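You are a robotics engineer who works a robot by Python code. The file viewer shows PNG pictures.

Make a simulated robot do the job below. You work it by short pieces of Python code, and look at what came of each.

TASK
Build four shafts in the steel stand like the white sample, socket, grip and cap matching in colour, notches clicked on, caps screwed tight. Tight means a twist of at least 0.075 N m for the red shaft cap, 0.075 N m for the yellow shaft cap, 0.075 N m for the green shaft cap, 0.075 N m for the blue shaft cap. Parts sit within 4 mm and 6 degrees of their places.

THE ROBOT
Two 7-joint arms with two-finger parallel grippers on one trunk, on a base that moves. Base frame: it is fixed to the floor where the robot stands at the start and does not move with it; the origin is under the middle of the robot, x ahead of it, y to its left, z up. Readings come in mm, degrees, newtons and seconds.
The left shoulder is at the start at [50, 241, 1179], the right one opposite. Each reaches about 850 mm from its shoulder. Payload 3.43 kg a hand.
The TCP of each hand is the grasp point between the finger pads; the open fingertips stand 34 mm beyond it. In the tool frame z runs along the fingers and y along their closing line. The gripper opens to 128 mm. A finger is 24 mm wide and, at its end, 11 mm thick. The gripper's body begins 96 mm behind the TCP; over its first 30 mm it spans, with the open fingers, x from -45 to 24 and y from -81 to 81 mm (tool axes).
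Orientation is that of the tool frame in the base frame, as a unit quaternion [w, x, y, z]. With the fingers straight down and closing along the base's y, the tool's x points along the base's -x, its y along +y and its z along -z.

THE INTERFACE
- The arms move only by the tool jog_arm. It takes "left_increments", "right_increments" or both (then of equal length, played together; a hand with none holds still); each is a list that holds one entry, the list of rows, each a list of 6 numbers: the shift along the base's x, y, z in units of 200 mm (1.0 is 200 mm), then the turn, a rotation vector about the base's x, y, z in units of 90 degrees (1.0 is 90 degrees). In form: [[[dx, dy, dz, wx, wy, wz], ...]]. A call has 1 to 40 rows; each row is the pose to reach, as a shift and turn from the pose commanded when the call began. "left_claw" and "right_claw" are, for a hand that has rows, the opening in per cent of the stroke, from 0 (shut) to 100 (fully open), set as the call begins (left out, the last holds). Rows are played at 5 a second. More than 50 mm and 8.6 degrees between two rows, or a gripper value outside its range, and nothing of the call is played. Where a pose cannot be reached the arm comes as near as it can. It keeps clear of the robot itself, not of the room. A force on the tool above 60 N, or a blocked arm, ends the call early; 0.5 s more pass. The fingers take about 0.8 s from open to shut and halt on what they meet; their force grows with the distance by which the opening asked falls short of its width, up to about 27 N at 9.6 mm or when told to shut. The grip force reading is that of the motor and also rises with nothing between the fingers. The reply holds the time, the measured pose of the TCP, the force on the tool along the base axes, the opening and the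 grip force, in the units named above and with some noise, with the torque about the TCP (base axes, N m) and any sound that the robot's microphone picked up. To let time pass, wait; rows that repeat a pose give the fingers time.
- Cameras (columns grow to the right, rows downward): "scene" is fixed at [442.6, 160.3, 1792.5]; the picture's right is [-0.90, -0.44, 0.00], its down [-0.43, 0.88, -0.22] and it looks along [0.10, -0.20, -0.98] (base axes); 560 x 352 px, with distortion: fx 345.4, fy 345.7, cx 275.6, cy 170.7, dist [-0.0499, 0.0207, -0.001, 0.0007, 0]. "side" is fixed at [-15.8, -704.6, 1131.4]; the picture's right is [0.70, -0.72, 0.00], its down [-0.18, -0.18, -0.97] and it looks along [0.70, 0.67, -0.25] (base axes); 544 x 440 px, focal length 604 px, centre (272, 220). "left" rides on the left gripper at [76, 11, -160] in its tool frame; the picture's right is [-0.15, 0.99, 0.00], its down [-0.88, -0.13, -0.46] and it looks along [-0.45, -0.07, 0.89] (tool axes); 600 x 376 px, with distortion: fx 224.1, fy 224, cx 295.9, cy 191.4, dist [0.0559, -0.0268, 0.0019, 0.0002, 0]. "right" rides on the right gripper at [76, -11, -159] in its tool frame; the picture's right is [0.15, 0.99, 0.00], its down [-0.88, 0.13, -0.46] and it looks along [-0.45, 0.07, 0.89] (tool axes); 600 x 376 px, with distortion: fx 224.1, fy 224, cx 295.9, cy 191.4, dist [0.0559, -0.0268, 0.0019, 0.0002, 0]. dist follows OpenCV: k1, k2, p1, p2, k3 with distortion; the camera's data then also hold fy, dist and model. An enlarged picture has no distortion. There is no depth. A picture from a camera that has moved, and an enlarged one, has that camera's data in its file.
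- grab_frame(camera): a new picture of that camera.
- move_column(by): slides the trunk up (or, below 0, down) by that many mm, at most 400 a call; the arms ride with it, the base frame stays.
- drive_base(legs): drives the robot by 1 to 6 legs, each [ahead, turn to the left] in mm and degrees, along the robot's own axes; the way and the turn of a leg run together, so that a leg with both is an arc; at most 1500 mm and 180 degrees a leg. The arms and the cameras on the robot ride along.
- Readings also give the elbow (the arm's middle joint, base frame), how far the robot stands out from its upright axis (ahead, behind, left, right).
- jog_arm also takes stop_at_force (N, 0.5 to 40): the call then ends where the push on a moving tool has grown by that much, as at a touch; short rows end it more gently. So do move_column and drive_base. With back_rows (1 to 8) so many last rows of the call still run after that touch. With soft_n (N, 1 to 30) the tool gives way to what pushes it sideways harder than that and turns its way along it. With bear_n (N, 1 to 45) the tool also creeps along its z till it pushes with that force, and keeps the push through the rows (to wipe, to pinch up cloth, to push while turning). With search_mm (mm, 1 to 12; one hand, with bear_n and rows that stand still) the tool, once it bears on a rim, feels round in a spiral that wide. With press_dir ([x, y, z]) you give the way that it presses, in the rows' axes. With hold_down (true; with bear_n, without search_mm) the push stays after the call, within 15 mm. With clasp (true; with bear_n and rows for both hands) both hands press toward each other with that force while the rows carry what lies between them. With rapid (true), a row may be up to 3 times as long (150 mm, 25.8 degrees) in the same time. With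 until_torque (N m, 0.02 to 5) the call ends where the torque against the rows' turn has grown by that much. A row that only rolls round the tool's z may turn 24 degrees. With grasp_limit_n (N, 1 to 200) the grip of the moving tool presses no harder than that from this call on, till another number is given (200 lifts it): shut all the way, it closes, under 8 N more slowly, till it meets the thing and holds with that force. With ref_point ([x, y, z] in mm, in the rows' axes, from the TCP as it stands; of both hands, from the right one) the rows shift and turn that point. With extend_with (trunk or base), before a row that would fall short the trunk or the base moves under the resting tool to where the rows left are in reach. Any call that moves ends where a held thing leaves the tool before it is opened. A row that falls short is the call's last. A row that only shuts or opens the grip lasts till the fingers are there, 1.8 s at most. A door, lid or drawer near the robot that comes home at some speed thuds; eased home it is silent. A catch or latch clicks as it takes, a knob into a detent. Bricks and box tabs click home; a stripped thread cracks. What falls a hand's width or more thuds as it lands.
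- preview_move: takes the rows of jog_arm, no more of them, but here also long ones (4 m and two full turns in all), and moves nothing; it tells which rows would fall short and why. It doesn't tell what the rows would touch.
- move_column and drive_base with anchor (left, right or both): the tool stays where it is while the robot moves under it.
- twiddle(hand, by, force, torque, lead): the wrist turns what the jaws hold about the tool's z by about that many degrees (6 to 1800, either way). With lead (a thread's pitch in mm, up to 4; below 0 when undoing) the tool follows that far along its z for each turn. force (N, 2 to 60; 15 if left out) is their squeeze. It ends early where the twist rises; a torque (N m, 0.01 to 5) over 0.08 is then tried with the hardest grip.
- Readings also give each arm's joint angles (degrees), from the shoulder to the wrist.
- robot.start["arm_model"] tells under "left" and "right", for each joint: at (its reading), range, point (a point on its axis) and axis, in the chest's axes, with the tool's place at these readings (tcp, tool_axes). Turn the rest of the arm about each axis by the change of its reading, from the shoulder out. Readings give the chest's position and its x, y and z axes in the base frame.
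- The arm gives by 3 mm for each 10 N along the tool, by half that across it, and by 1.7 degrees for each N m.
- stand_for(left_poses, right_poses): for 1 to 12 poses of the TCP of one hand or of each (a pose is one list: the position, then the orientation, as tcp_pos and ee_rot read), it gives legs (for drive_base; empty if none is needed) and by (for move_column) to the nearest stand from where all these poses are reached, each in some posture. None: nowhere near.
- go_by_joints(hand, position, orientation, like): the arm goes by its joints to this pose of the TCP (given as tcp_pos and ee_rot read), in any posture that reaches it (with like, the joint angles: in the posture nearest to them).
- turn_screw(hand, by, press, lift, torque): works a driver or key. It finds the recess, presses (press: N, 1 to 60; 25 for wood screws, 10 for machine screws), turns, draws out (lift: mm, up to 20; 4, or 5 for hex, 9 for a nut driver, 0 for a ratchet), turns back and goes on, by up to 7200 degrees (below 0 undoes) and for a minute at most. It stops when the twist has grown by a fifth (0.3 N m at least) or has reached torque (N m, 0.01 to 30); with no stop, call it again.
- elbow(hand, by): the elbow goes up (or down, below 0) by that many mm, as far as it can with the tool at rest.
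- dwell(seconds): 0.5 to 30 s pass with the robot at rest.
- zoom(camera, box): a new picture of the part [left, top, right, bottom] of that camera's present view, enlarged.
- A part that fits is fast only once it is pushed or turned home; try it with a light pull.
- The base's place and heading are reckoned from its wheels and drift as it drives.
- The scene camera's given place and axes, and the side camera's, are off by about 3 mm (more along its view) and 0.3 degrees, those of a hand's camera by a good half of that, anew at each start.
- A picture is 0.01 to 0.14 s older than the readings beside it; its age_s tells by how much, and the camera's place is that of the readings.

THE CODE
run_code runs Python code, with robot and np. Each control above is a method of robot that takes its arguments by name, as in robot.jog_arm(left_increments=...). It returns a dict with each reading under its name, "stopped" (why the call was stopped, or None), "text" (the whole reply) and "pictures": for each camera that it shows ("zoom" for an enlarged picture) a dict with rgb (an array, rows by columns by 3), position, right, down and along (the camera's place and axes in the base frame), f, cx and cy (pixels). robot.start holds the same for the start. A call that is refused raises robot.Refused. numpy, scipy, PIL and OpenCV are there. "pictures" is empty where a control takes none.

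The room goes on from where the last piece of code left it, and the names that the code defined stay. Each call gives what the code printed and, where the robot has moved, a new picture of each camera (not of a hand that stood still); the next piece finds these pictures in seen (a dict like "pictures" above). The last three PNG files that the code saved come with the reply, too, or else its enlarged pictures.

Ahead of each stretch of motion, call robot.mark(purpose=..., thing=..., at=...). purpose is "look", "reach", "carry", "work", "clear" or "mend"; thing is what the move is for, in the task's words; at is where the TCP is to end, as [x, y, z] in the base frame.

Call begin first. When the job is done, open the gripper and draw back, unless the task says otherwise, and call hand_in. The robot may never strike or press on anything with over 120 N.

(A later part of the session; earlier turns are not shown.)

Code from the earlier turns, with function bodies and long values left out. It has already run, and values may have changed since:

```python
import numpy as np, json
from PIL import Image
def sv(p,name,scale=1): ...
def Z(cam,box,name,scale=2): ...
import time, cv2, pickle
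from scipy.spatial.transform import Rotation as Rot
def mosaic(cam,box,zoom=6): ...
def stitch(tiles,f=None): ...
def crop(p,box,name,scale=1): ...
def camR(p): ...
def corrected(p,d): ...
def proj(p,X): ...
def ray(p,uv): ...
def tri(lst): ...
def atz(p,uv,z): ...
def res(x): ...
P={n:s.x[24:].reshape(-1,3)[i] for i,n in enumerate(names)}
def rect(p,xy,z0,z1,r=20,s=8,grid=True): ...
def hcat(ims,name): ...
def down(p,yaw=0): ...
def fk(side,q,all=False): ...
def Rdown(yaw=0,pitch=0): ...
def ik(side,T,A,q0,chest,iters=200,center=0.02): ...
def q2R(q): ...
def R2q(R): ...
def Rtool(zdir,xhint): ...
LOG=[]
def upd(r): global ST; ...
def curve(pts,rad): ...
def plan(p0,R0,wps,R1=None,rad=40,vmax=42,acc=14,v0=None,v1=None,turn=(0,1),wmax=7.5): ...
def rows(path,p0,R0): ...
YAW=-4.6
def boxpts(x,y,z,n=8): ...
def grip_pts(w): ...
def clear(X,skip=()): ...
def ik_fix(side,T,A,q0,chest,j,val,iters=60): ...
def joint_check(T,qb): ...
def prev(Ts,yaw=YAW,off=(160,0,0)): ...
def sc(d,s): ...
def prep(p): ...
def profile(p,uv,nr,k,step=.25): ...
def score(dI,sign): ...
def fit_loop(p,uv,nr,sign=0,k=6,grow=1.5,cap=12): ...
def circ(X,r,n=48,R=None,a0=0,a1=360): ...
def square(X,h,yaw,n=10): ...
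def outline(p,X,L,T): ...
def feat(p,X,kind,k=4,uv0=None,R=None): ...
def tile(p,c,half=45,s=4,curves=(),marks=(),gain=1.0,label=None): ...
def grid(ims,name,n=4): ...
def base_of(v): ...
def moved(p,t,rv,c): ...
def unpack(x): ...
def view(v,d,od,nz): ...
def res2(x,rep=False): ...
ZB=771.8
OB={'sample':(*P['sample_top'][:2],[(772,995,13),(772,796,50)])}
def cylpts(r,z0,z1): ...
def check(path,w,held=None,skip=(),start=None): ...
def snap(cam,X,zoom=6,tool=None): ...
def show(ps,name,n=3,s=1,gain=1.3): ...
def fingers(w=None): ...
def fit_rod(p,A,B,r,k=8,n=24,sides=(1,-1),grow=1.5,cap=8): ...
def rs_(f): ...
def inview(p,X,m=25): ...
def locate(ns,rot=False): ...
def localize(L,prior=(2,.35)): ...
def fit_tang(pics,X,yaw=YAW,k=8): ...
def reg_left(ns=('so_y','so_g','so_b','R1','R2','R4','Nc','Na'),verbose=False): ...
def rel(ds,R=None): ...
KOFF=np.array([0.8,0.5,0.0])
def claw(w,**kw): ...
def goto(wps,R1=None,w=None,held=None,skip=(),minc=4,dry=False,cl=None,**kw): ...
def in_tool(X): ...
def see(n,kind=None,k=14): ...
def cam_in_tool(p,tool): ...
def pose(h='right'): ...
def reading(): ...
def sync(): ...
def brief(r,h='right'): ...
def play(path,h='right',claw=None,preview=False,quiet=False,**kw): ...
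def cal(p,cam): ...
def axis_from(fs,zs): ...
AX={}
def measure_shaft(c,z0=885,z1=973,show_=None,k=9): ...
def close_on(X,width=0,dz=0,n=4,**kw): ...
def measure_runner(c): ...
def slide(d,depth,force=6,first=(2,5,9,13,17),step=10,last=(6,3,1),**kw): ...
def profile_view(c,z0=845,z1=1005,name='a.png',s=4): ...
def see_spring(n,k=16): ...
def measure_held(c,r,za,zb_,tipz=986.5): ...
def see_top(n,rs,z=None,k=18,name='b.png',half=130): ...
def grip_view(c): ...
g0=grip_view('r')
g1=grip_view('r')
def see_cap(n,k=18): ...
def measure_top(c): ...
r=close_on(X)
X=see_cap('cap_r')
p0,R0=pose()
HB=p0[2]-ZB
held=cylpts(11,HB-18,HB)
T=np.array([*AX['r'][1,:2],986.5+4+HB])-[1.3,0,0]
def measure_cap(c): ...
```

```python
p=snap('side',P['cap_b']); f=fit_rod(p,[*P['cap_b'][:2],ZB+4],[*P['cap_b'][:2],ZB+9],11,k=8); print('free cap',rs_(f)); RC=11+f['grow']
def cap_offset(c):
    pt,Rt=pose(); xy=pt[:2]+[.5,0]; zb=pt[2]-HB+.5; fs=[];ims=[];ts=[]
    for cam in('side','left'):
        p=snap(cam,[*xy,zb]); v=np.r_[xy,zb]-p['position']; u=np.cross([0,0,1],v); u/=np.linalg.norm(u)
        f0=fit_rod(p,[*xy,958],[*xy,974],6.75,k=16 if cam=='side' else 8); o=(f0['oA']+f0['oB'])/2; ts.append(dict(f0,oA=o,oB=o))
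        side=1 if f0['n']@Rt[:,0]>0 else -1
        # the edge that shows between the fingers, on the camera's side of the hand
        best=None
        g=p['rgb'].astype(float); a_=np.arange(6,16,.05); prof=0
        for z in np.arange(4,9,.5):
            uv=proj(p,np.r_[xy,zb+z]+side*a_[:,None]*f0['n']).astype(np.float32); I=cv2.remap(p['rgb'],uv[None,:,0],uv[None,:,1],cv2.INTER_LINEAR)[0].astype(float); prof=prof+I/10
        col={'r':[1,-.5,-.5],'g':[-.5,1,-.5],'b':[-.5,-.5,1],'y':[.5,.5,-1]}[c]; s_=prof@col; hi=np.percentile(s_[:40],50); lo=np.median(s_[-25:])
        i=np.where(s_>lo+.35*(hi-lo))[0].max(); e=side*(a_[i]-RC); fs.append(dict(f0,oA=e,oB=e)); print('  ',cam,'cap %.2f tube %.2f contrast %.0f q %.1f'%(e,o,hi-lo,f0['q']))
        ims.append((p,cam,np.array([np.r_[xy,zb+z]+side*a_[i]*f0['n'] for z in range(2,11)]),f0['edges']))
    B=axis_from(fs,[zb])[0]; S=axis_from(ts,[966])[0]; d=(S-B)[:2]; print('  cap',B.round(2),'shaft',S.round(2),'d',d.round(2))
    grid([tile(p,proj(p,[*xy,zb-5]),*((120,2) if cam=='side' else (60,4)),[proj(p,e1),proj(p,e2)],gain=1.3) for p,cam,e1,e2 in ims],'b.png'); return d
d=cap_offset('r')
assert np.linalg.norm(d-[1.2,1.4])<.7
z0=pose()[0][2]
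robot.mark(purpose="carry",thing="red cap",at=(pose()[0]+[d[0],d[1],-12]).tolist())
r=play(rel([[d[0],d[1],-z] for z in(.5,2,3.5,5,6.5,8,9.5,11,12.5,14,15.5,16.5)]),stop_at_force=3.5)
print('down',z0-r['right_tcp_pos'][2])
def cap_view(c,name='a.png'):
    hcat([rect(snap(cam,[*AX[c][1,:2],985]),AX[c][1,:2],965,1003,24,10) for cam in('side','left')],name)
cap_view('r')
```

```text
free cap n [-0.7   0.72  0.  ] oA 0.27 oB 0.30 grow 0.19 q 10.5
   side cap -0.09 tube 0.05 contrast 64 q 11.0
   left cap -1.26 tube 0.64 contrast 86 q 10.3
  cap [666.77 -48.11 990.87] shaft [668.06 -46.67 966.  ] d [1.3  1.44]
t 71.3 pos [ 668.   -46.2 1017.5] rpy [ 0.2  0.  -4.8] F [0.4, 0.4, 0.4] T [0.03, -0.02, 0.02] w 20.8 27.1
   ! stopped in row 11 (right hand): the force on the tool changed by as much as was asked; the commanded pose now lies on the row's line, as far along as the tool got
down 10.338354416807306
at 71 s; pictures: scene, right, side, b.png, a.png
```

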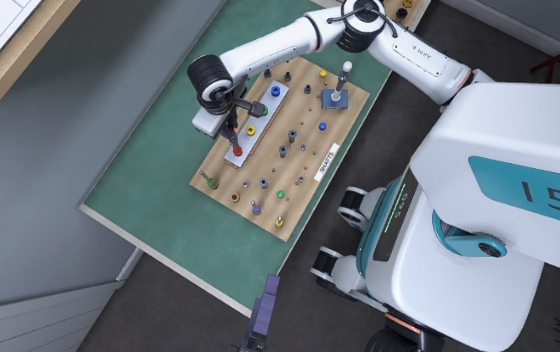

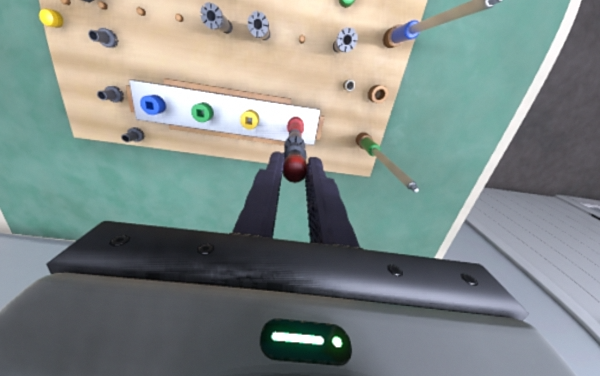

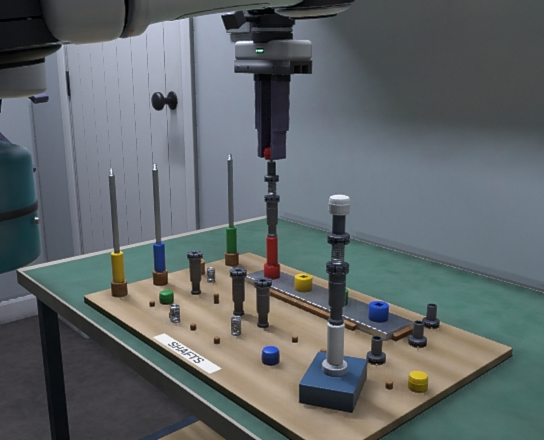

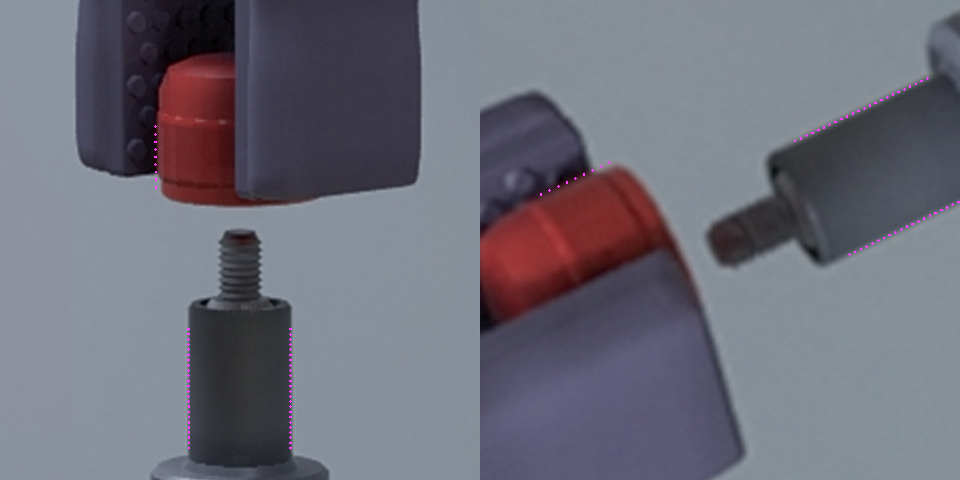

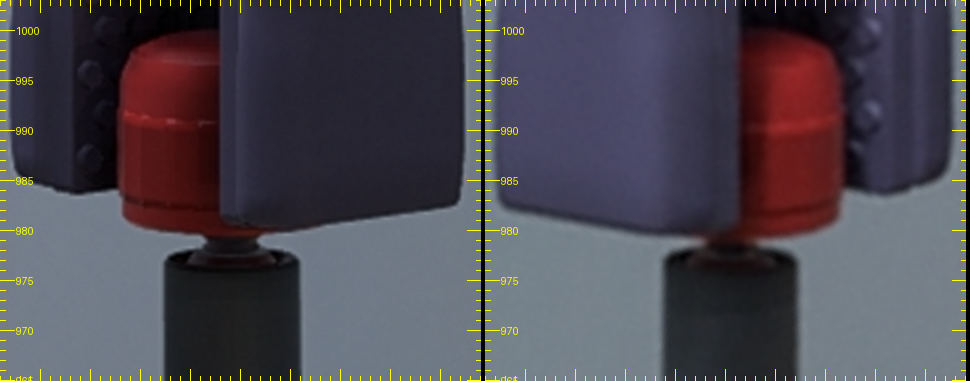

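```python
robot.mark(purpose="work",thing="red cap",at=(pose()[0]+[0,0,-3]).tolist())
r=upd(robot.twiddle(hand='right',by=1800,force=15,torque=0.11,lead=1.0)); sync(); brief(r); print(r['right_joint angles'])
print([l for l in r['text'].split('\n') if 'allow' in l])
cap_view('r')
```

```text
t 134.6 pos [ 667.6  -44.7 1014.7] rpy [   0.7   -0.4 -142.2] F [-0.9, 0.3, 0.2] T [-0.01, 0.01, -0.01] w 34.0 0.0
   ! fingers rolled: 1077.0 | strokes: 8 | stopped: the twist at the wrist rose to the torque asked for
[96.2, 10.1, -86.1, 65.6, -87.2, 97.6, 17.9]
[]
at 135 s; pictures: scene, right, side, a.png
```

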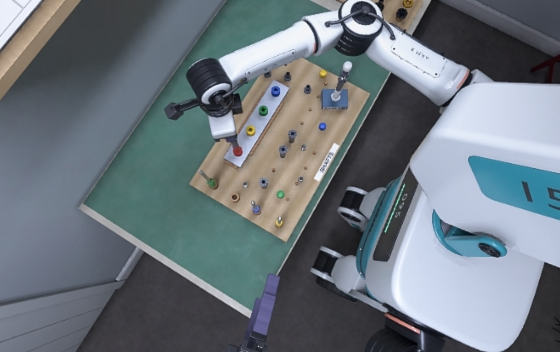

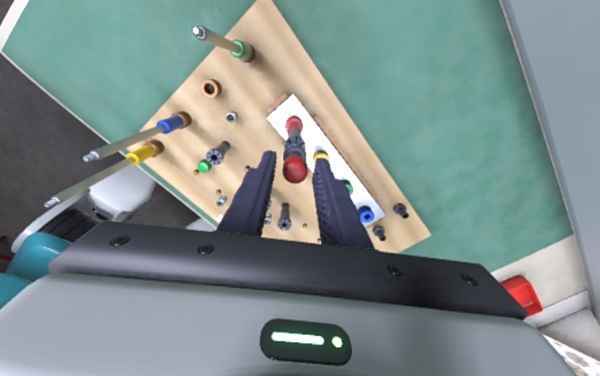

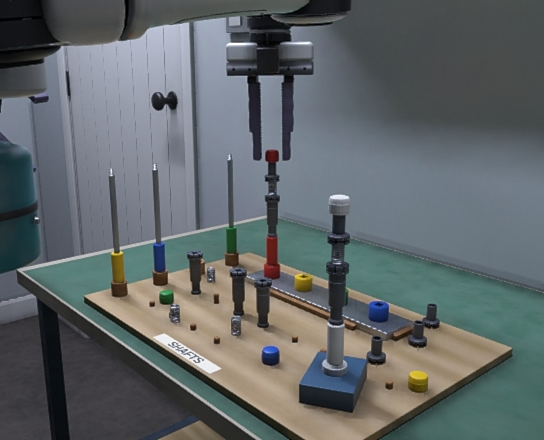

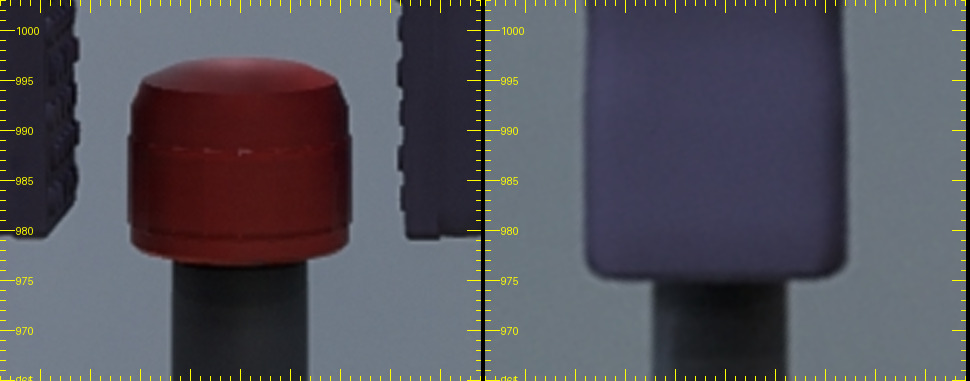

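```python
def turn_rows(angles,dz=0):
    p0,R0=pose(); return [(p0+[0,0,dz],Rot.from_euler('z',-a,degrees=True).as_matrix()@R0) for a in angles]
robot.mark(purpose="work",thing="red cap, check of its twist",at=pose()[0].tolist())
r=play(turn_rows([0]*7),claw=0)
tot=0
for k in range(7):
    r=play(turn_rows([1.5]*6)); tot+=1.5
    if abs(r['right_ft_torque'][2])>=0.095: break
print(tot)
cap_view('r')
```

```text
t 136.6 pos [ 667.6  -44.7 1014.7] rpy [   0.7   -0.4 -142.2] F [0.3, 0.1, -0.1] T [-0.01, 0.02, 0.01] w 20.9 26.8
t 137.9 pos [ 667.6  -44.7 1014.7] rpy [   0.8   -0.4 -143.7] F [0.3, -0.6, 0.5] T [0.02, 0.02, 0.05] w 20.9 27.2
t 139.2 pos [ 667.6  -44.8 1014.7] rpy [   0.8   -0.4 -145. ] F [0.0, -0.9, 1.2] T [0.01, 0.03, 0.1] w 20.9 26.3
3.0
at 139 s; pictures: scene, right, side, a.png
```

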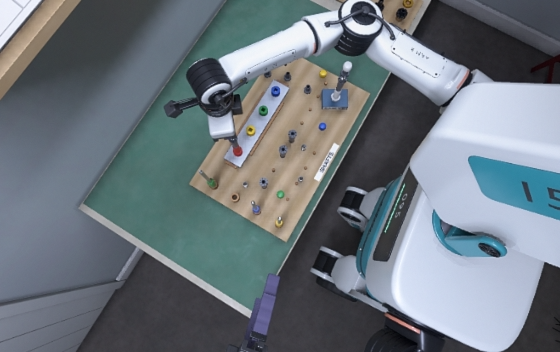

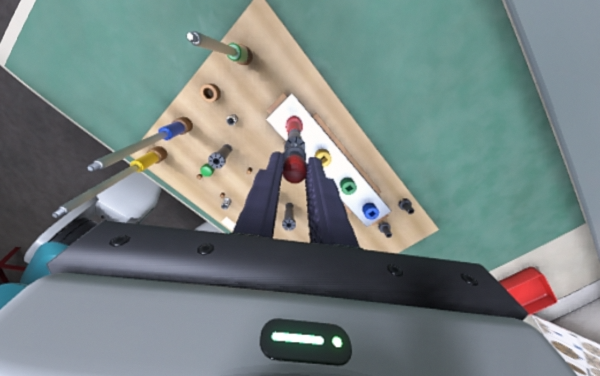

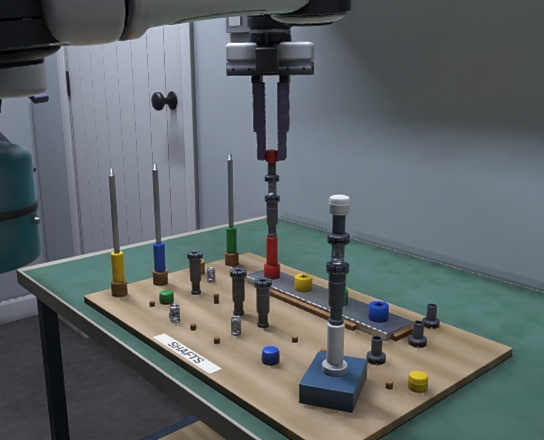

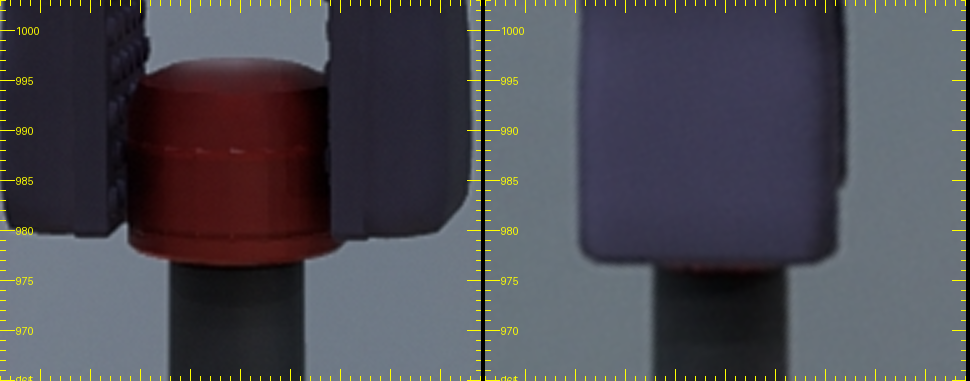

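```python
r=upd(robot.dwell(seconds=1.0)); brief(r)
print([(l['clock'],l['right_ft_torque'][2]) for l in LOG[-6:]])
OB['built_r']=(*P['so_r'][:2],[(772,997,12.4)])
p0,R0=pose(); T=np.array([*P['t_y'][:2],913.])-KOFF
path=goto([p0+[0,0,48],[T[0],T[1],1052],T],Rdown(YAW),w=42,rad=[22,35],turn=(.08,.72),dry=True)
Image.new('RGB',(8,8)).save('a.png')
```

```text
t 140.2 pos [ 667.6  -44.8 1014.7] rpy [   0.8   -0.4 -145. ] F [0.6, 0.3, 0.8] T [-0.03, 0.01, 0.09] w 20.9 27.3
[(71.3, 0.02), (134.6, -0.01), (136.6, 0.01), (137.9, 0.05), (139.2, 0.1), (140.2, 0.09)]
rows 26 clear [('built_r', (7.2, 0)), ('shaft_y', (15.3, 21)), ('shaft_b', (45.4, 17))]
every row is in reach
at 140 s; pictures: scene, side, a.png
```

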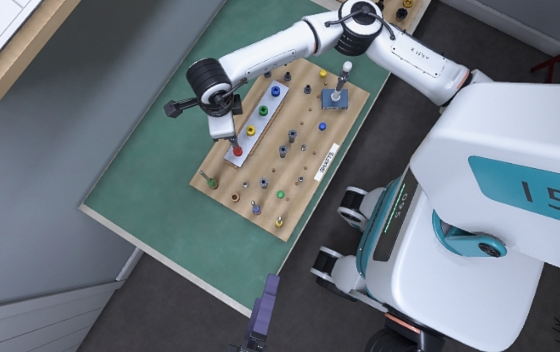

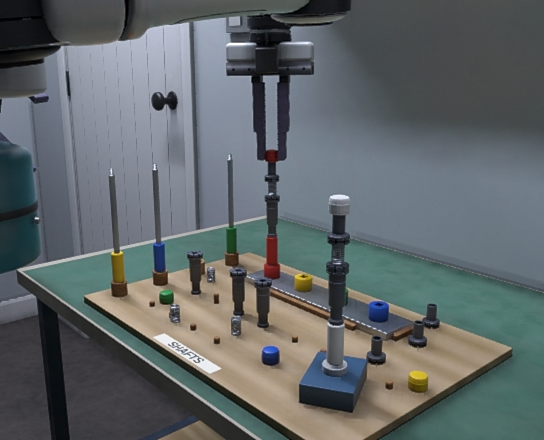

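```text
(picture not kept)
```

```python
robot.mark(purpose="clear",thing="red cap",at=pose()[0].tolist())
claw(42)
def reach_shaft(c,R1,wps,**kw):
    robot.mark(purpose="reach",thing=NAME[c]+" shaft",at=wps[-1].tolist()); goto(wps,R1,**kw)
def see_shaft(c):
    xy=P['t_'+c][:2]; a=snap('right',[*xy,890],3); f=fit_rod(a,[*xy,858],[*xy,945],4.7,k=14); print('  ',rs_(f))
    X0=np.array([*xy,841.5])+f['n']*f['oA']*[1,1,0]; p=snap('right',X0)
    cc,uv,nr=outline(p,X0,*circ(X0,9.3,48)); keep=nr[:,1]<.3; d,e,q=fit_loop(p,uv[keep],nr[keep],0,12,grow=1); X=atz(p,cc+d,841.5)
    print('   grip top',X.round(2),'in tool',in_tool(X).round(2),'q %.1f'%q)
    grid([tile(p,cc,120,1,[uv[keep]+d,proj(p,f['edges'])],gain=1.4)],'b.png'); return X
NAME=dict(r='red',y='yellow',g='green',b='blue')
p0,R0=pose()
reach_shaft('y',Rdown(YAW),[p0+[0,0,48],[T[0],T[1],1052],T],rad=[22,35],turn=(.08,.72))
X=see_shaft('y')
```

```text
t 141.0 pos [ 667.6  -44.8 1014.7] rpy [   0.8   -0.4 -145.6] F [0.0, -0.6, -0.1] T [-0.01, -0.02, 0.02] w 41.9 0.1
rows 26 clear [('built_r', (7.2, 0)), ('shaft_y', (15.2, 21)), ('shaft_b', (45.4, 17))]
t 146.7 pos [463.4  92.  913.5] rpy [ 0.1  0.3 -4.8] F [-0.4, -0.2, -0.3] T [0.02, 0.0, 0.02] w 41.9 0.0
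   aim [463.5  92.7 913. ] q [86.9, -2.4, -92.1, 94.9, -93.1, 88.2, -77.7] elbow [486.1, -205.5, 1156.9] chest z 1176.3
   n [-0.05  1.    0.  ] oA 0.64 oB 0.88 grow 0.12 q 10.6
   grip top [461.51  93.69 841.5 ] in tool [ 1.92  1.01 71.68] q 7.7
at 147 s; pictures: scene, right, side, b.png
```

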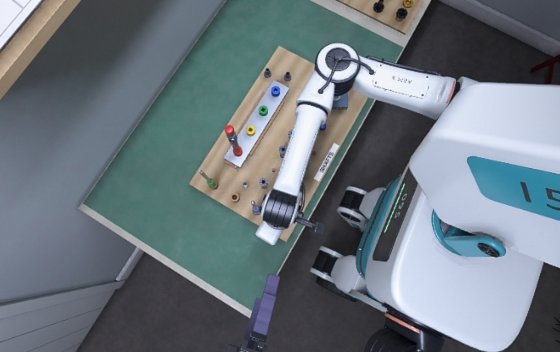

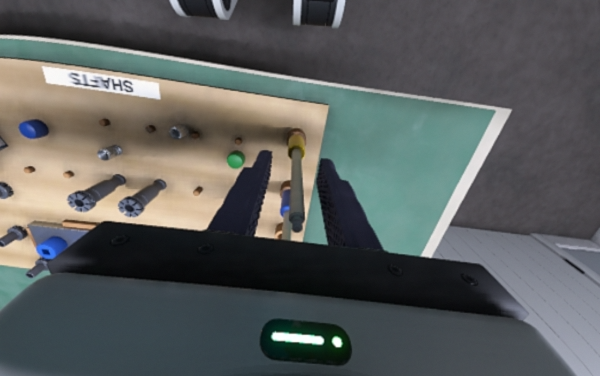

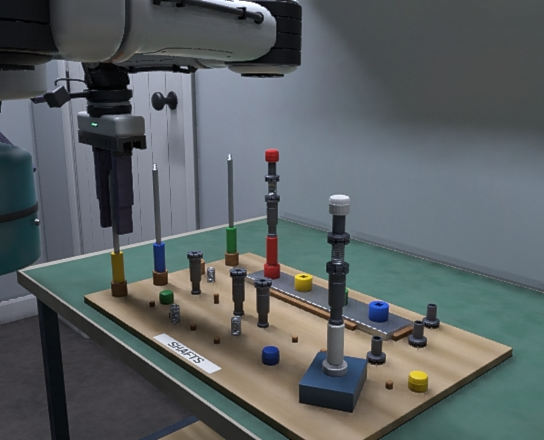

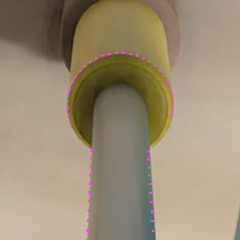

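```python
def tang_offset(c,cams=('side','left'),guess=None):
    pt,Rt=pose(); Xt=np.array([pt[0]+1,pt[1],pt[2]-HB]) if guess is None else np.array(guess)
    pics=[snap(cam,Xt) for cam in cams]
    xt,e,pts=fit_tang(pics,Xt,k=10); d=P['so_'+c][:2]-xt[:2]; print('  tang',xt.round(2),e,'socket-tang',d.round(2))
    for p in pics: cc,e_,q=feat(p,P['so_'+c],'s',k=4); print('   socket res px',(cc-proj(p,P['so_'+c])).round(1),round(q,1))
    sq=square(P['so_'+c],5.35,YAW,5)[0]; a=snap('right',Xt)
    grid([tile(p,proj(p,Xt),*((70,3) if cam!='left' else (35,6)),[proj(p,pts),proj(p,sq)] if cam!='right' else [],gain=1.5) for p,cam in zip(pics+[a],list(cams)+['right'])],'a.png'); return d,xt[2]
X[0]+=1
r=close_on(X); assert 6<r['right_gripper_width']<11
p0,R0=pose(); HB=p0[2]-ZB; del OB['shaft_y']
held=np.vstack([cylpts(9.4,HB-71,HB-24),cylpts(7,HB-24,HB)])
T=np.array([*P['so_y'][:2],805.1+6+HB])-[1,0,0]
robot.mark(purpose="carry",thing="yellow shaft",at=T.tolist())
goto([[p0[0],p0[1],1000],[585,-60,1000],[T[0]-6,T[1]+5,T[2]+14],T],Rdown(YAW),held=held,skip=('holder_y',),rad=[45,40,12],v0=6)
d,yaw=tang_offset('y')
```

```text
t 147.7 pos [464.   94.4 913.2] rpy [-0.   0.2 -4.8] F [-0.4, -0.5, 0.2] T [-0.08, 0.01, 0.0] w 8.6 27.0
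rows 15 clear [('so_y', (6.1, 14)), ('R1', (18.6, 8)), ('built_r', (26.1, 11)), ('shaft_b', (31.5, 6))]
t 151.1 pos [ 662.2 -121.5  950.9] rpy [ 0.1  0.1 -4.8] F [0.1, 0.2, -0.1] T [0.08, 0.0, -0.03] w 8.2 27.1
   aim [ 661.1 -121.1  952.5] q [89.0, 24.1, -86.2, 77.7, -91.4, 93.2, -121.7] elbow [467.3, -350.8, 1169.1] chest z 1176.3
  tang [ 662.97 -117.47  -10.94] [-1.7  0.   1.6  0.9 -0.8 -0.1] socket-tang [-0.84 -3.61]
   socket res px [ 0.1 -0.1] 15.4
   socket res px [0.4 0. ] 14.8
at 151 s; pictures: scene, right, side, a.png
```

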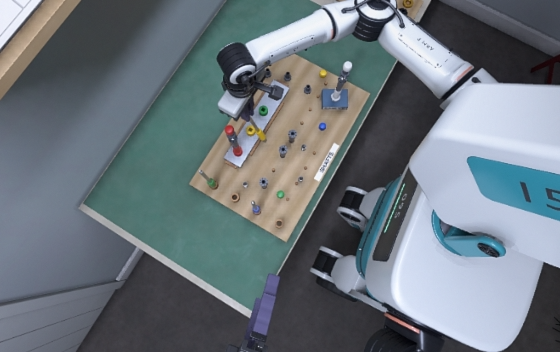

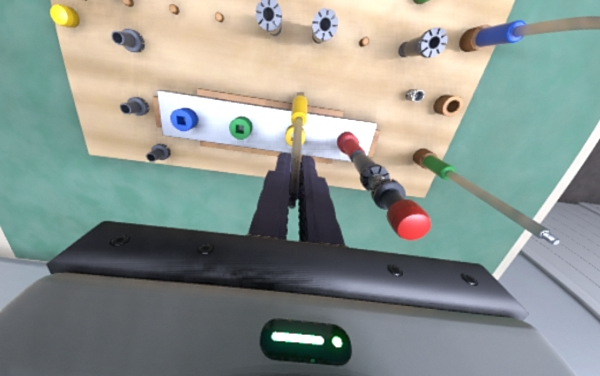

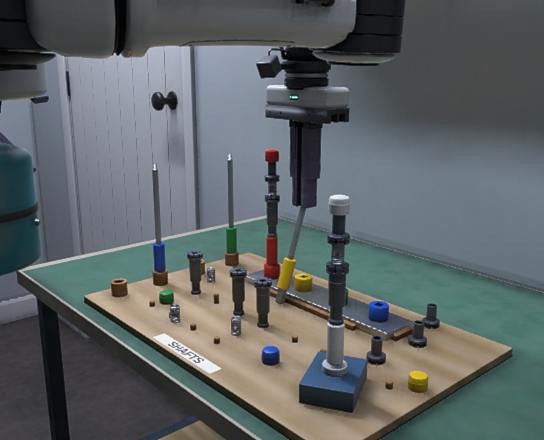

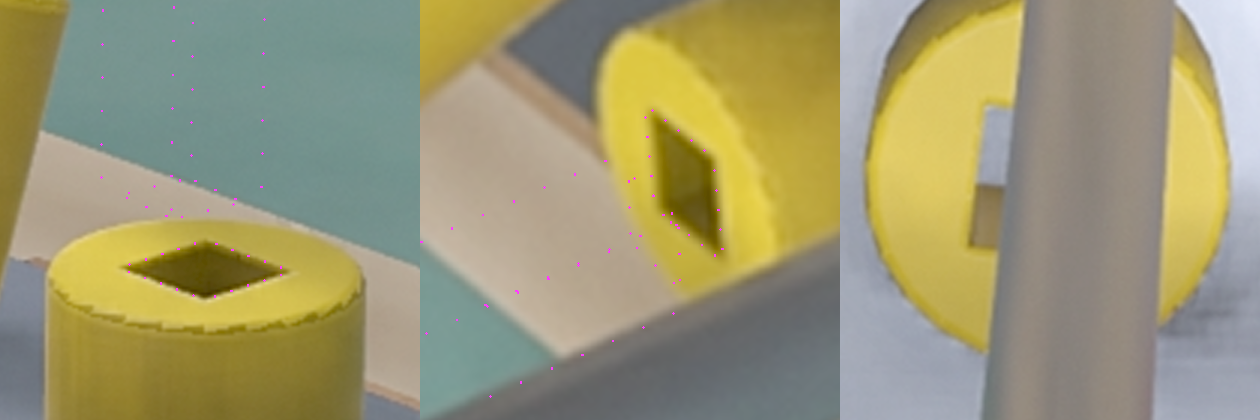

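```python
b=cal(robot.zoom(camera='side',box=[230,160,380,320])['pictures']['zoom'],'side')
c=snap('left',[640,-121,860],4)
a=snap('right',[640,-121,860],3)
sv(b,'a.png',2); show([c,a],'b.png',s=1.3)
s_now=stitch(mosaic('scene',[190,100,320,245]))
sv(s_now,'c.png')
```

```text
at 151 s; pictures: a.png, b.png, c.png
```

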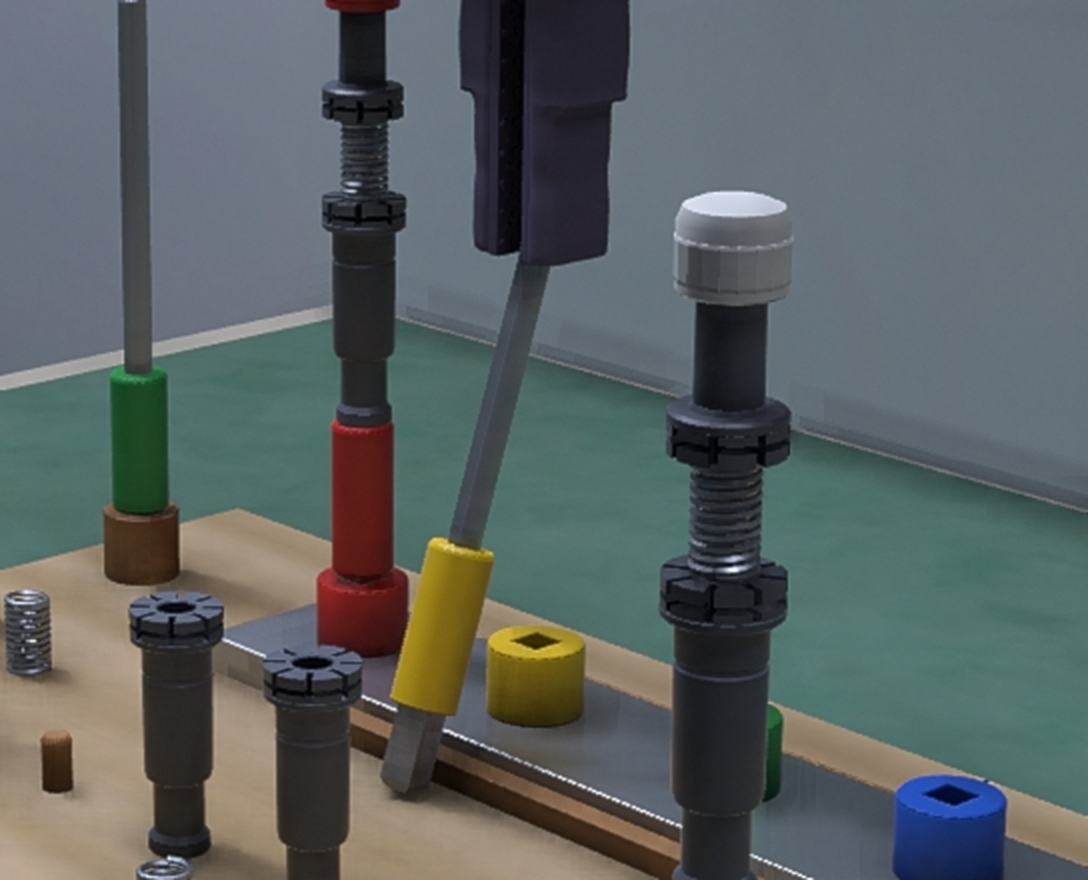

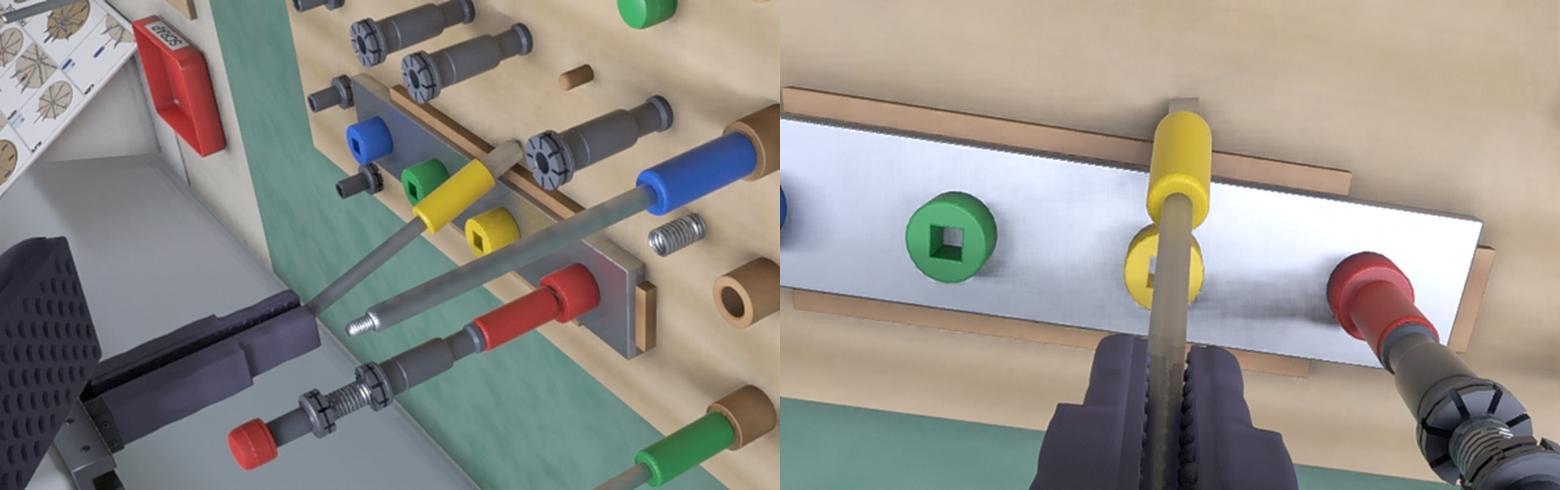

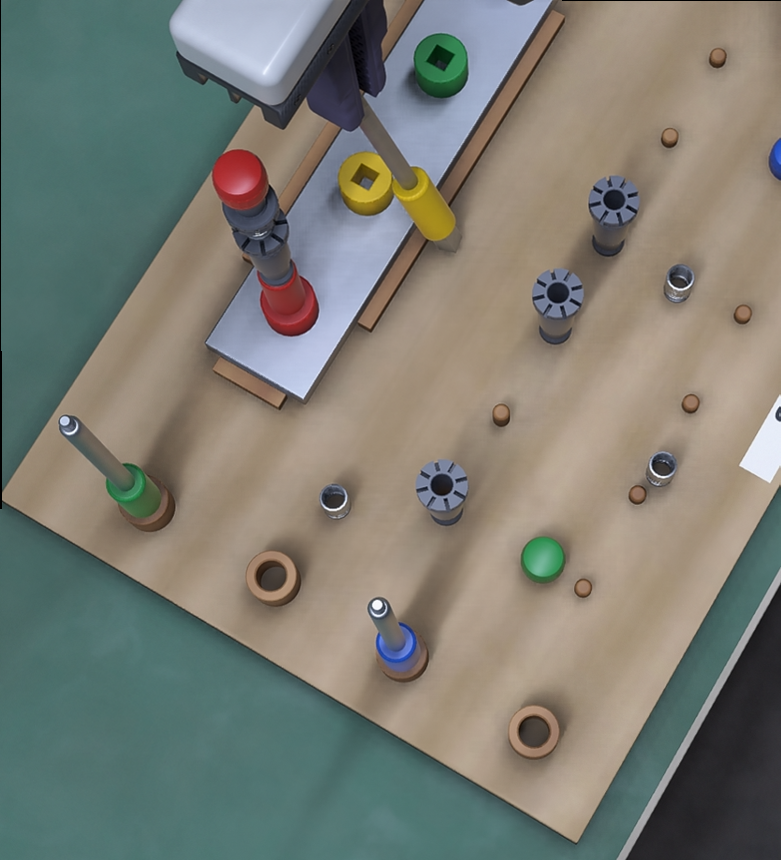

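```python
Bt=tri([(b,(405/2,790/2)),(c,(515/1.3,148/1.3))]); Gt=tri([(b,(461/2,545/2)),(c,(425/1.3,218/1.3))])
print('tang',Bt.round(1),'grip top',Gt.round(1),np.linalg.norm(Gt-Bt))
u=(Gt-Bt)/np.linalg.norm(Gt-Bt)
def fit_axis(A,B,r,cams=('side','left','scene'),k=10,zoom=5,verbose=True):
    A=np.array(A,float);B=np.array(B,float); pics={cam:snap(cam,(A+B)/2,zoom if cam!='right' else 3) for cam in cams}
    for it in range(2):
        fs=[fit_rod(pics[cam],A,B,r,k=k) for cam in cams]; u=(B-A)/np.linalg.norm(B-A)
        N=np.array([f['n'] for f in fs]+[u]); A=A+np.linalg.lstsq(N,np.r_[[f['oA'] for f in fs],0],rcond=None)[0]; B=B+np.linalg.lstsq(N,np.r_[[f['oB'] for f in fs],0],rcond=None)[0]; k=4
    if verbose:
        for cam,f in zip(cams,fs): print('  ',cam,rs_(f))
    return A,B,[(pics[cam],[f['edges']]) for cam,f in zip(cams,fs)]
A,B,ps=fit_axis(Gt+6*u,Gt+70*u,4.7,k=14); u=(B-A)/np.linalg.norm(B-A)
Gt=A-6*u; Bt=Gt-71*u; Tp=Gt+131.7*u
print('axis',u.round(3),'tilt',np.degrees(np.arccos(u[2])).round(1),'bottom',Bt.round(1),'tip',Tp.round(1))
print('in tool: bottom',in_tool(Bt).round(1),'tip',in_tool(Tp).round(1),'dir',(u@pose()[1]).round(3))
Rs=Rtool(u,[1,0,0])
show([(p,cs+[circ(Gt-1.5*u,9.3,20,Rs)[0],circ(Gt-47*u,9.3,20,Rs)[0],circ(Bt,4,8,Rs)[0],circ(Tp,2.5,8,Rs)[0]]) for p,cs in ps],'a.png')
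for n in('R1','R3','R4','so_y','so_b','so_g','t_b','t_g'):
    p=snap('scene',P[n]); cc,e,q=feat(p,P[n],n[0],k=8); print(n,(atz(p,cc,P[n][2])-P[n])[:2].round(2),round(q,1))
```

```text
tang [ 612.4 -117.2  773.7] grip top [ 632.8 -117.9  838.8] 68.28984975505227
   side n [-0.6   0.77  0.22] oA -0.06 oB -0.03 grow -0.06 q 8.1
   left n [ 0.78  0.58 -0.24] oA -0.13 oB -0.06 grow -0.07 q 9.1
   scene n [ 0.51  0.85 -0.14] oA 0.08 oB 0.09 grow -0.06 q 9.5
axis [ 0.317 -0.029  0.948] tilt 18.6 bottom [ 610.9 -116.3  771.3] tip [ 675.2 -122.1  963.5]
in tool: bottom [ 50.7   0.7 180.6] tip [-13.7   0.2 -11.6] dir [-0.318 -0.002 -0.948]
R1 [0.06 0.06] 16.0
R3 [ 0.04 -0.09] 15.8
R4 [-0.03  0.08] 15.8
so_y [ 0.07 -0.11] 14.3
so_b [2.74 1.55] 3.8
so_g [-0.07  0.05] 15.0
t_b [-0.01 -0.03] 16.4
t_g [-0.03  0.03] 15.8
at 151 s; pictures: a.png
```

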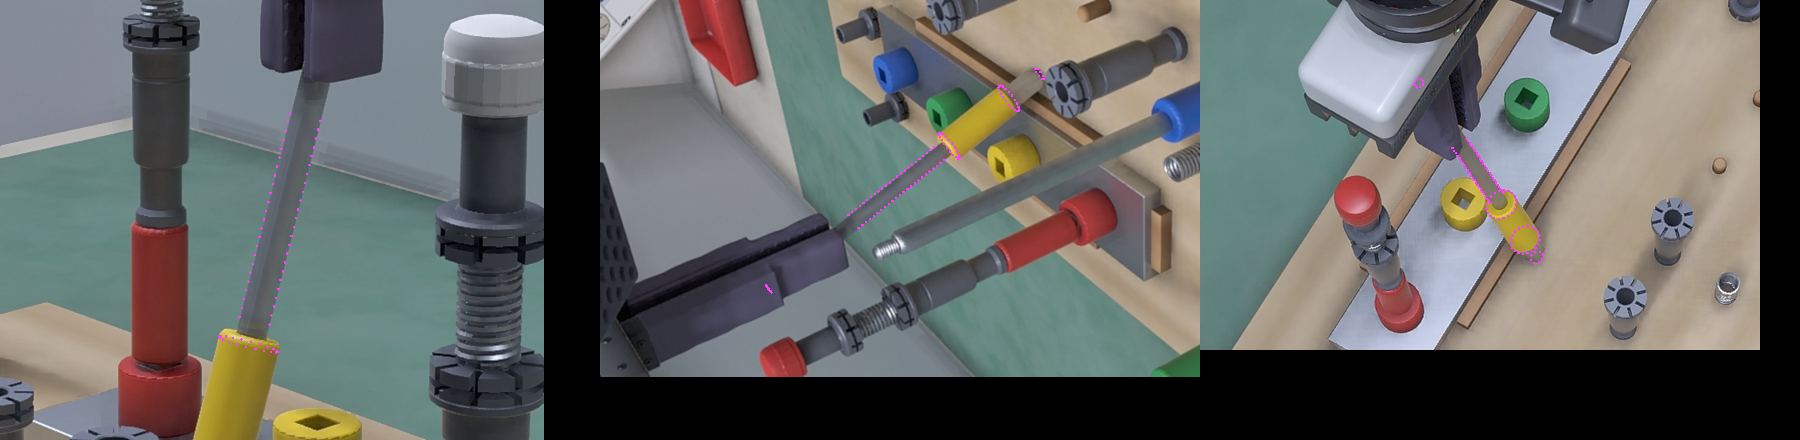

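```python
p0,R0=pose(); BT=in_tool(Bt); UT=u@R0
ax_=np.cross(u,[0,0,1.]); rv=ax_/np.linalg.norm(ax_)*np.arccos(u[2])
path=[]
for t in np.linspace(0,1,10)[1:]:
    s_=t*t*(3-2*t); R=Rot.from_rotvec(rv*s_).as_matrix()@R0; path.append((Bt+[-2*s_,0,12*min(1,t*1.5)]-R@BT,R))
print(check(path,9))
robot.mark(purpose="mend",thing="yellow shaft",at=path[-1][0].tolist())
r=play(path)
def held_axis(name='a.png',cams=('side','left','scene')):
    global BT,UT
    pt,Rt=pose(); u=Rt@UT; Bt=pt+Rt@BT
    A,B,ps=fit_axis(Bt+77*u,Bt+135*u,4.7,cams,k=14); u=(B-A)/np.linalg.norm(B-A); Bt=A-77*u
    print('  axis',u.round(3),'bottom',Bt.round(1),'in tool',in_tool(Bt).round(1),(u@Rt).round(3))
    hcat([rect(snap(cam,Bt+35*u),Bt[:2],Bt[2]-12,Bt[2]+80,16,6) for cam in('side','left')],name); return Bt,u
Bt,u=held_axis()
```

```text
[('built_r', (41.2, 1))]
t 153.4 pos [ 599.1 -114.6  970.1] rpy [ -0.1 -18.3  -4.4] F [0.0, -0.1, 0.2] T [-0.03, 0.02, -0.02] w 8.2 26.7
   side n [-0.69  0.73  0.  ] oA -0.14 oB -0.11 grow 0.02 q 9.0
   left n [0.87 0.49 0.  ] oA -3.27 oB -2.80 grow -0.10 q 4.8
   scene n [0.86 0.52 0.  ] oA 1.39 oB 1.10 grow 0.75 q 2.9
  axis [-0.    -0.004  1.   ] bottom [ 611.  -114.4  783.1] in tool [ 48.4   2.2 181.4] [-0.317 -0.006 -0.949]
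at 153 s; pictures: scene, right, side, a.png
```

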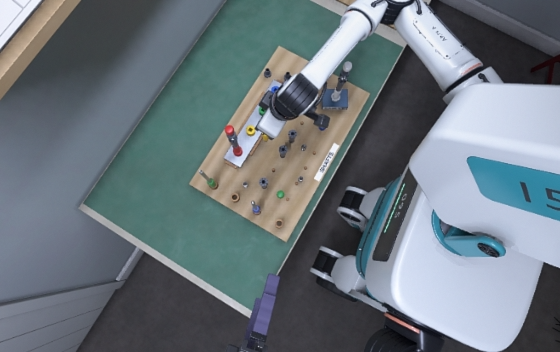

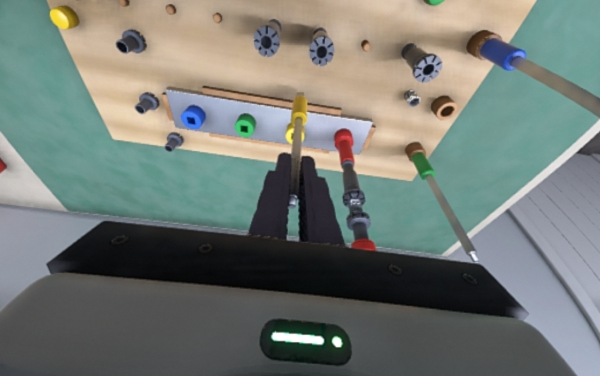

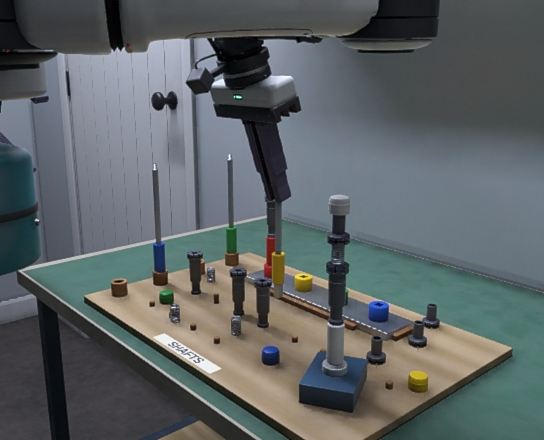

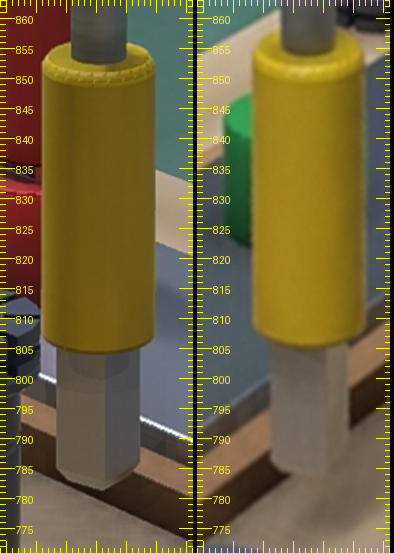

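```python
Bg=np.array([610.,-115.2,783.5]); pics=[snap(cam,Bg) for cam in('side','left')]
xt,e,pts=fit_tang(pics,Bg,yaw=4,k=8); print(xt.round(2),e)
assert np.abs(e).max()<1
p0,R0=pose(); BT=in_tool([xt[0],xt[1],783.5]); UT=np.array([0,0,1.])@R0
R1=Rot.from_euler('z',YAW-xt[2],degrees=True).as_matrix()@R0
Bend=np.array([*P['so_y'][:2],811.5]); T=Bend-R1@BT
held=np.vstack([BT+UT*s_+circ([0,0,0],7 if s_<24 else 9.4,10)[0] for s_ in np.arange(0,72,6)])
robot.mark(purpose="mend",thing="yellow shaft",at=T.tolist())
goto([p0+[0,0,38],T+[-8,0,9],T],R1,held=held,rad=[18,8],vmax=16,acc=5,turn=(.1,.8),minc=3)
pt,Rt=pose(); d,yaw=tang_offset('y',guess=pt+Rt@BT)
```

```text
[ 609.11 -116.63    7.4 ] [ 0.1 -0.1 -0.1 -0.1  0.1  0. ]
rows 9 clear [('so_y', (4.3, 8))]
t 155.4 pos [ 652.7 -119.7  997.5] rpy [  0.  -18.6 -16.5] F [0.0, -0.5, -1.3] T [0.0, 0.04, -0.03] w 8.2 27.2
   aim [ 652.9 -117.8  998.5] q [94.4, 28.3, -87.7, 97.7, -104.3, 92.4, -94.9] elbow [459.7, -369.3, 1201.6] chest z 1178.2
  tang [ 663.71 -122.46   -4.94] [ 0.2  0.  -0.3  0.2 -0.1 -0.1] socket-tang [-1.58  1.39]
   socket res px [-0.  -0.2] 14.6
   socket res px [ 0.1 -0.2] 14.1
at 155 s; pictures: scene, right, side, a.png
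```

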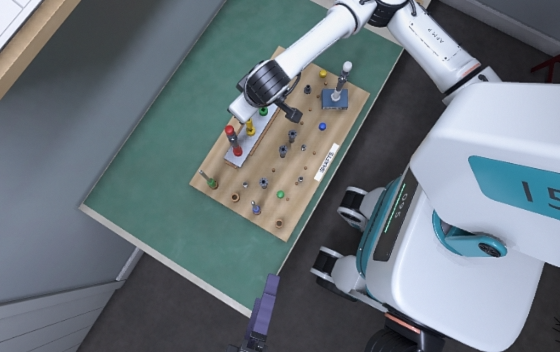

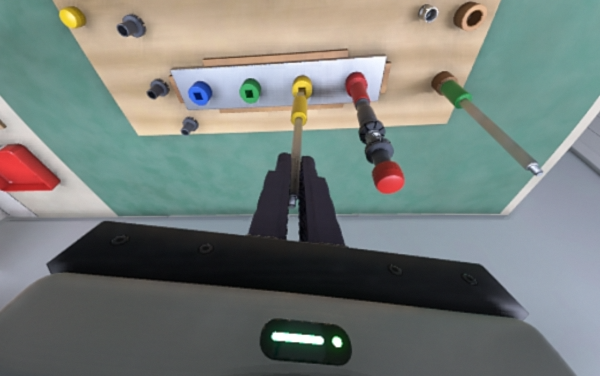

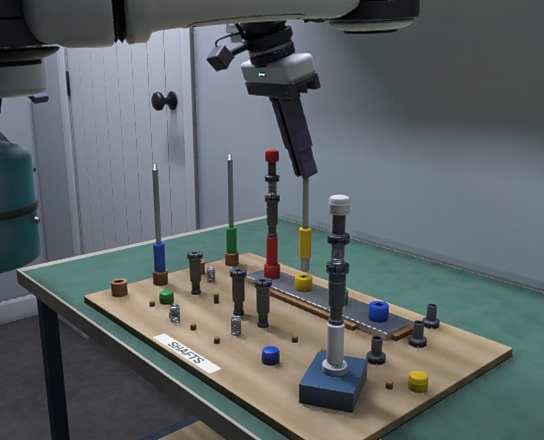

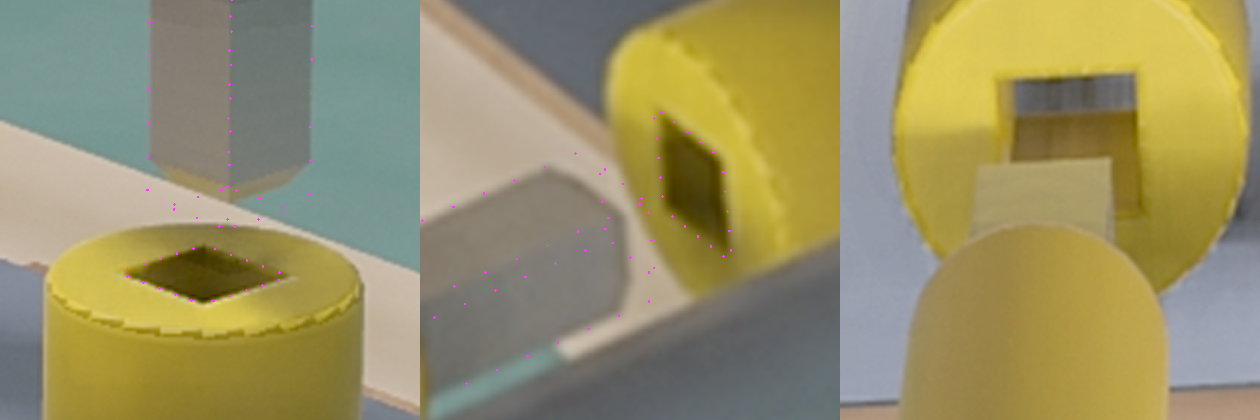

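```python
z0=pose()[0][2]
robot.mark(purpose="carry",thing="yellow shaft",at=(pose()[0]+[d[0],d[1],-29.5]).tolist())
r=play(rel([[d[0],d[1],-z] for z in(1.5,4,7,10,14,18,22,26,28.5,30.3)]),stop_at_force=6)
print('down',z0-r['right_tcp_pos'][2])
hcat(grip_view('y'),'a.png')
```

```text
t 157.8 pos [ 650.6 -117.6  968.4] rpy [ -0.2 -18.9 -16.5] F [-0.3, -0.7, 2.3] T [-0.09, 0.03, 0.0] w 8.2 27.2
down 29.75667361507726
at 158 s; pictures: scene, right, side, a.png
```

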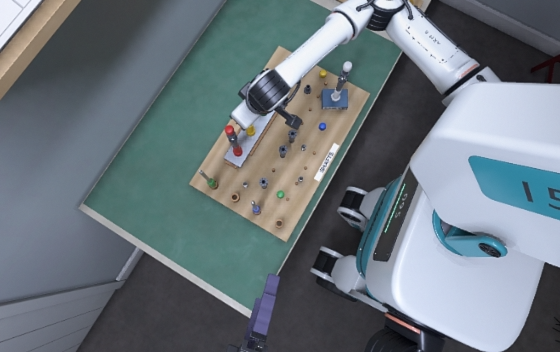

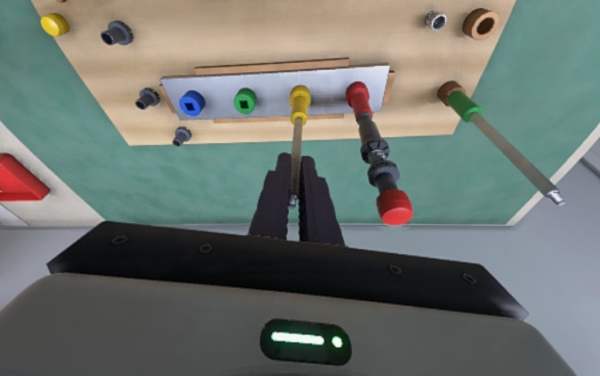

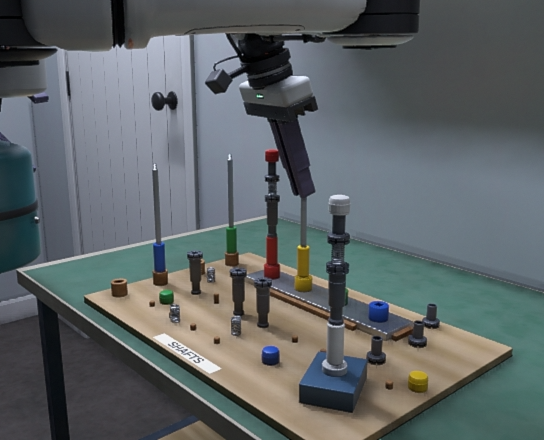

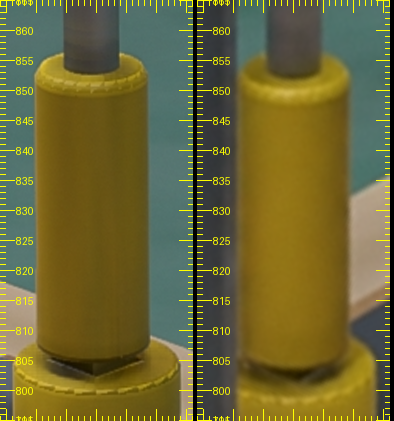

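```python
OB['built_y']=(*P['so_y'][:2],[(772,987,4.7),(772,855,10)])
robot.mark(purpose="clear",thing="yellow shaft",at=pose()[0].tolist())
claw(42)
def reach_runner(n,c,wps,**kw):
    T=np.array([*P[n][:2],859.5])-KOFF
    robot.mark(purpose="reach",thing="runner for the %s shaft"%NAME[c],at=T.tolist())
    goto(wps(T),Rdown(YAW),**kw); return see_top(n,(5.2,12.3))
X=reach_runner('R3','y',lambda T:[[T[0],T[1],945],T],rad=45,vmax=35,turn=(.1,.65))
ax=measure_shaft('y',show_='a.png')
```

```text
t 158.6 pos [ 651.2 -117.8  967.8] rpy [ -0.2 -18.9 -16.5] F [-0.4, 0.4, -0.1] T [0.0, 0.0, 0.02] w 42.3 0.2
rows 9 clear [('R3', (8.1, 7)), ('built_y', (15.5, 1)), ('built_r', (45.0, 2))]
t 160.7 pos [543.1 -98.2 859.5] rpy [-0.1  0.1 -4.6] F [-0.7, 0.2, 0.0] T [-0.01, 0.01, 0.0] w 42.3 0.2
   aim [542.8 -99.2 859.5] q [79.3, 30.5, -92.3, 105.2, -100.9, 85.2, -100.2] elbow [446.2, -382.4, 1124.2] chest z 1178.2
  R3 seen [542.51 -98.39 839.86] in tool [ 0.42  0.47 19.64] grow px -0.5 q 7.2
   side n [-0.65  0.76  0.  ] oA 0.33 oB 0.37 grow -0.06 q 9.2
   left n [ 0.84  0.55 -0.  ] oA 0.07 oB 0.13 grow -0.12 q 8.5
  shaft y foot [-0.15  0.26] tip [ 662.03 -120.67  986.5 ] [-0.1  0.4]
at 161 s; pictures: scene, right, side, b.png, a.png
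```

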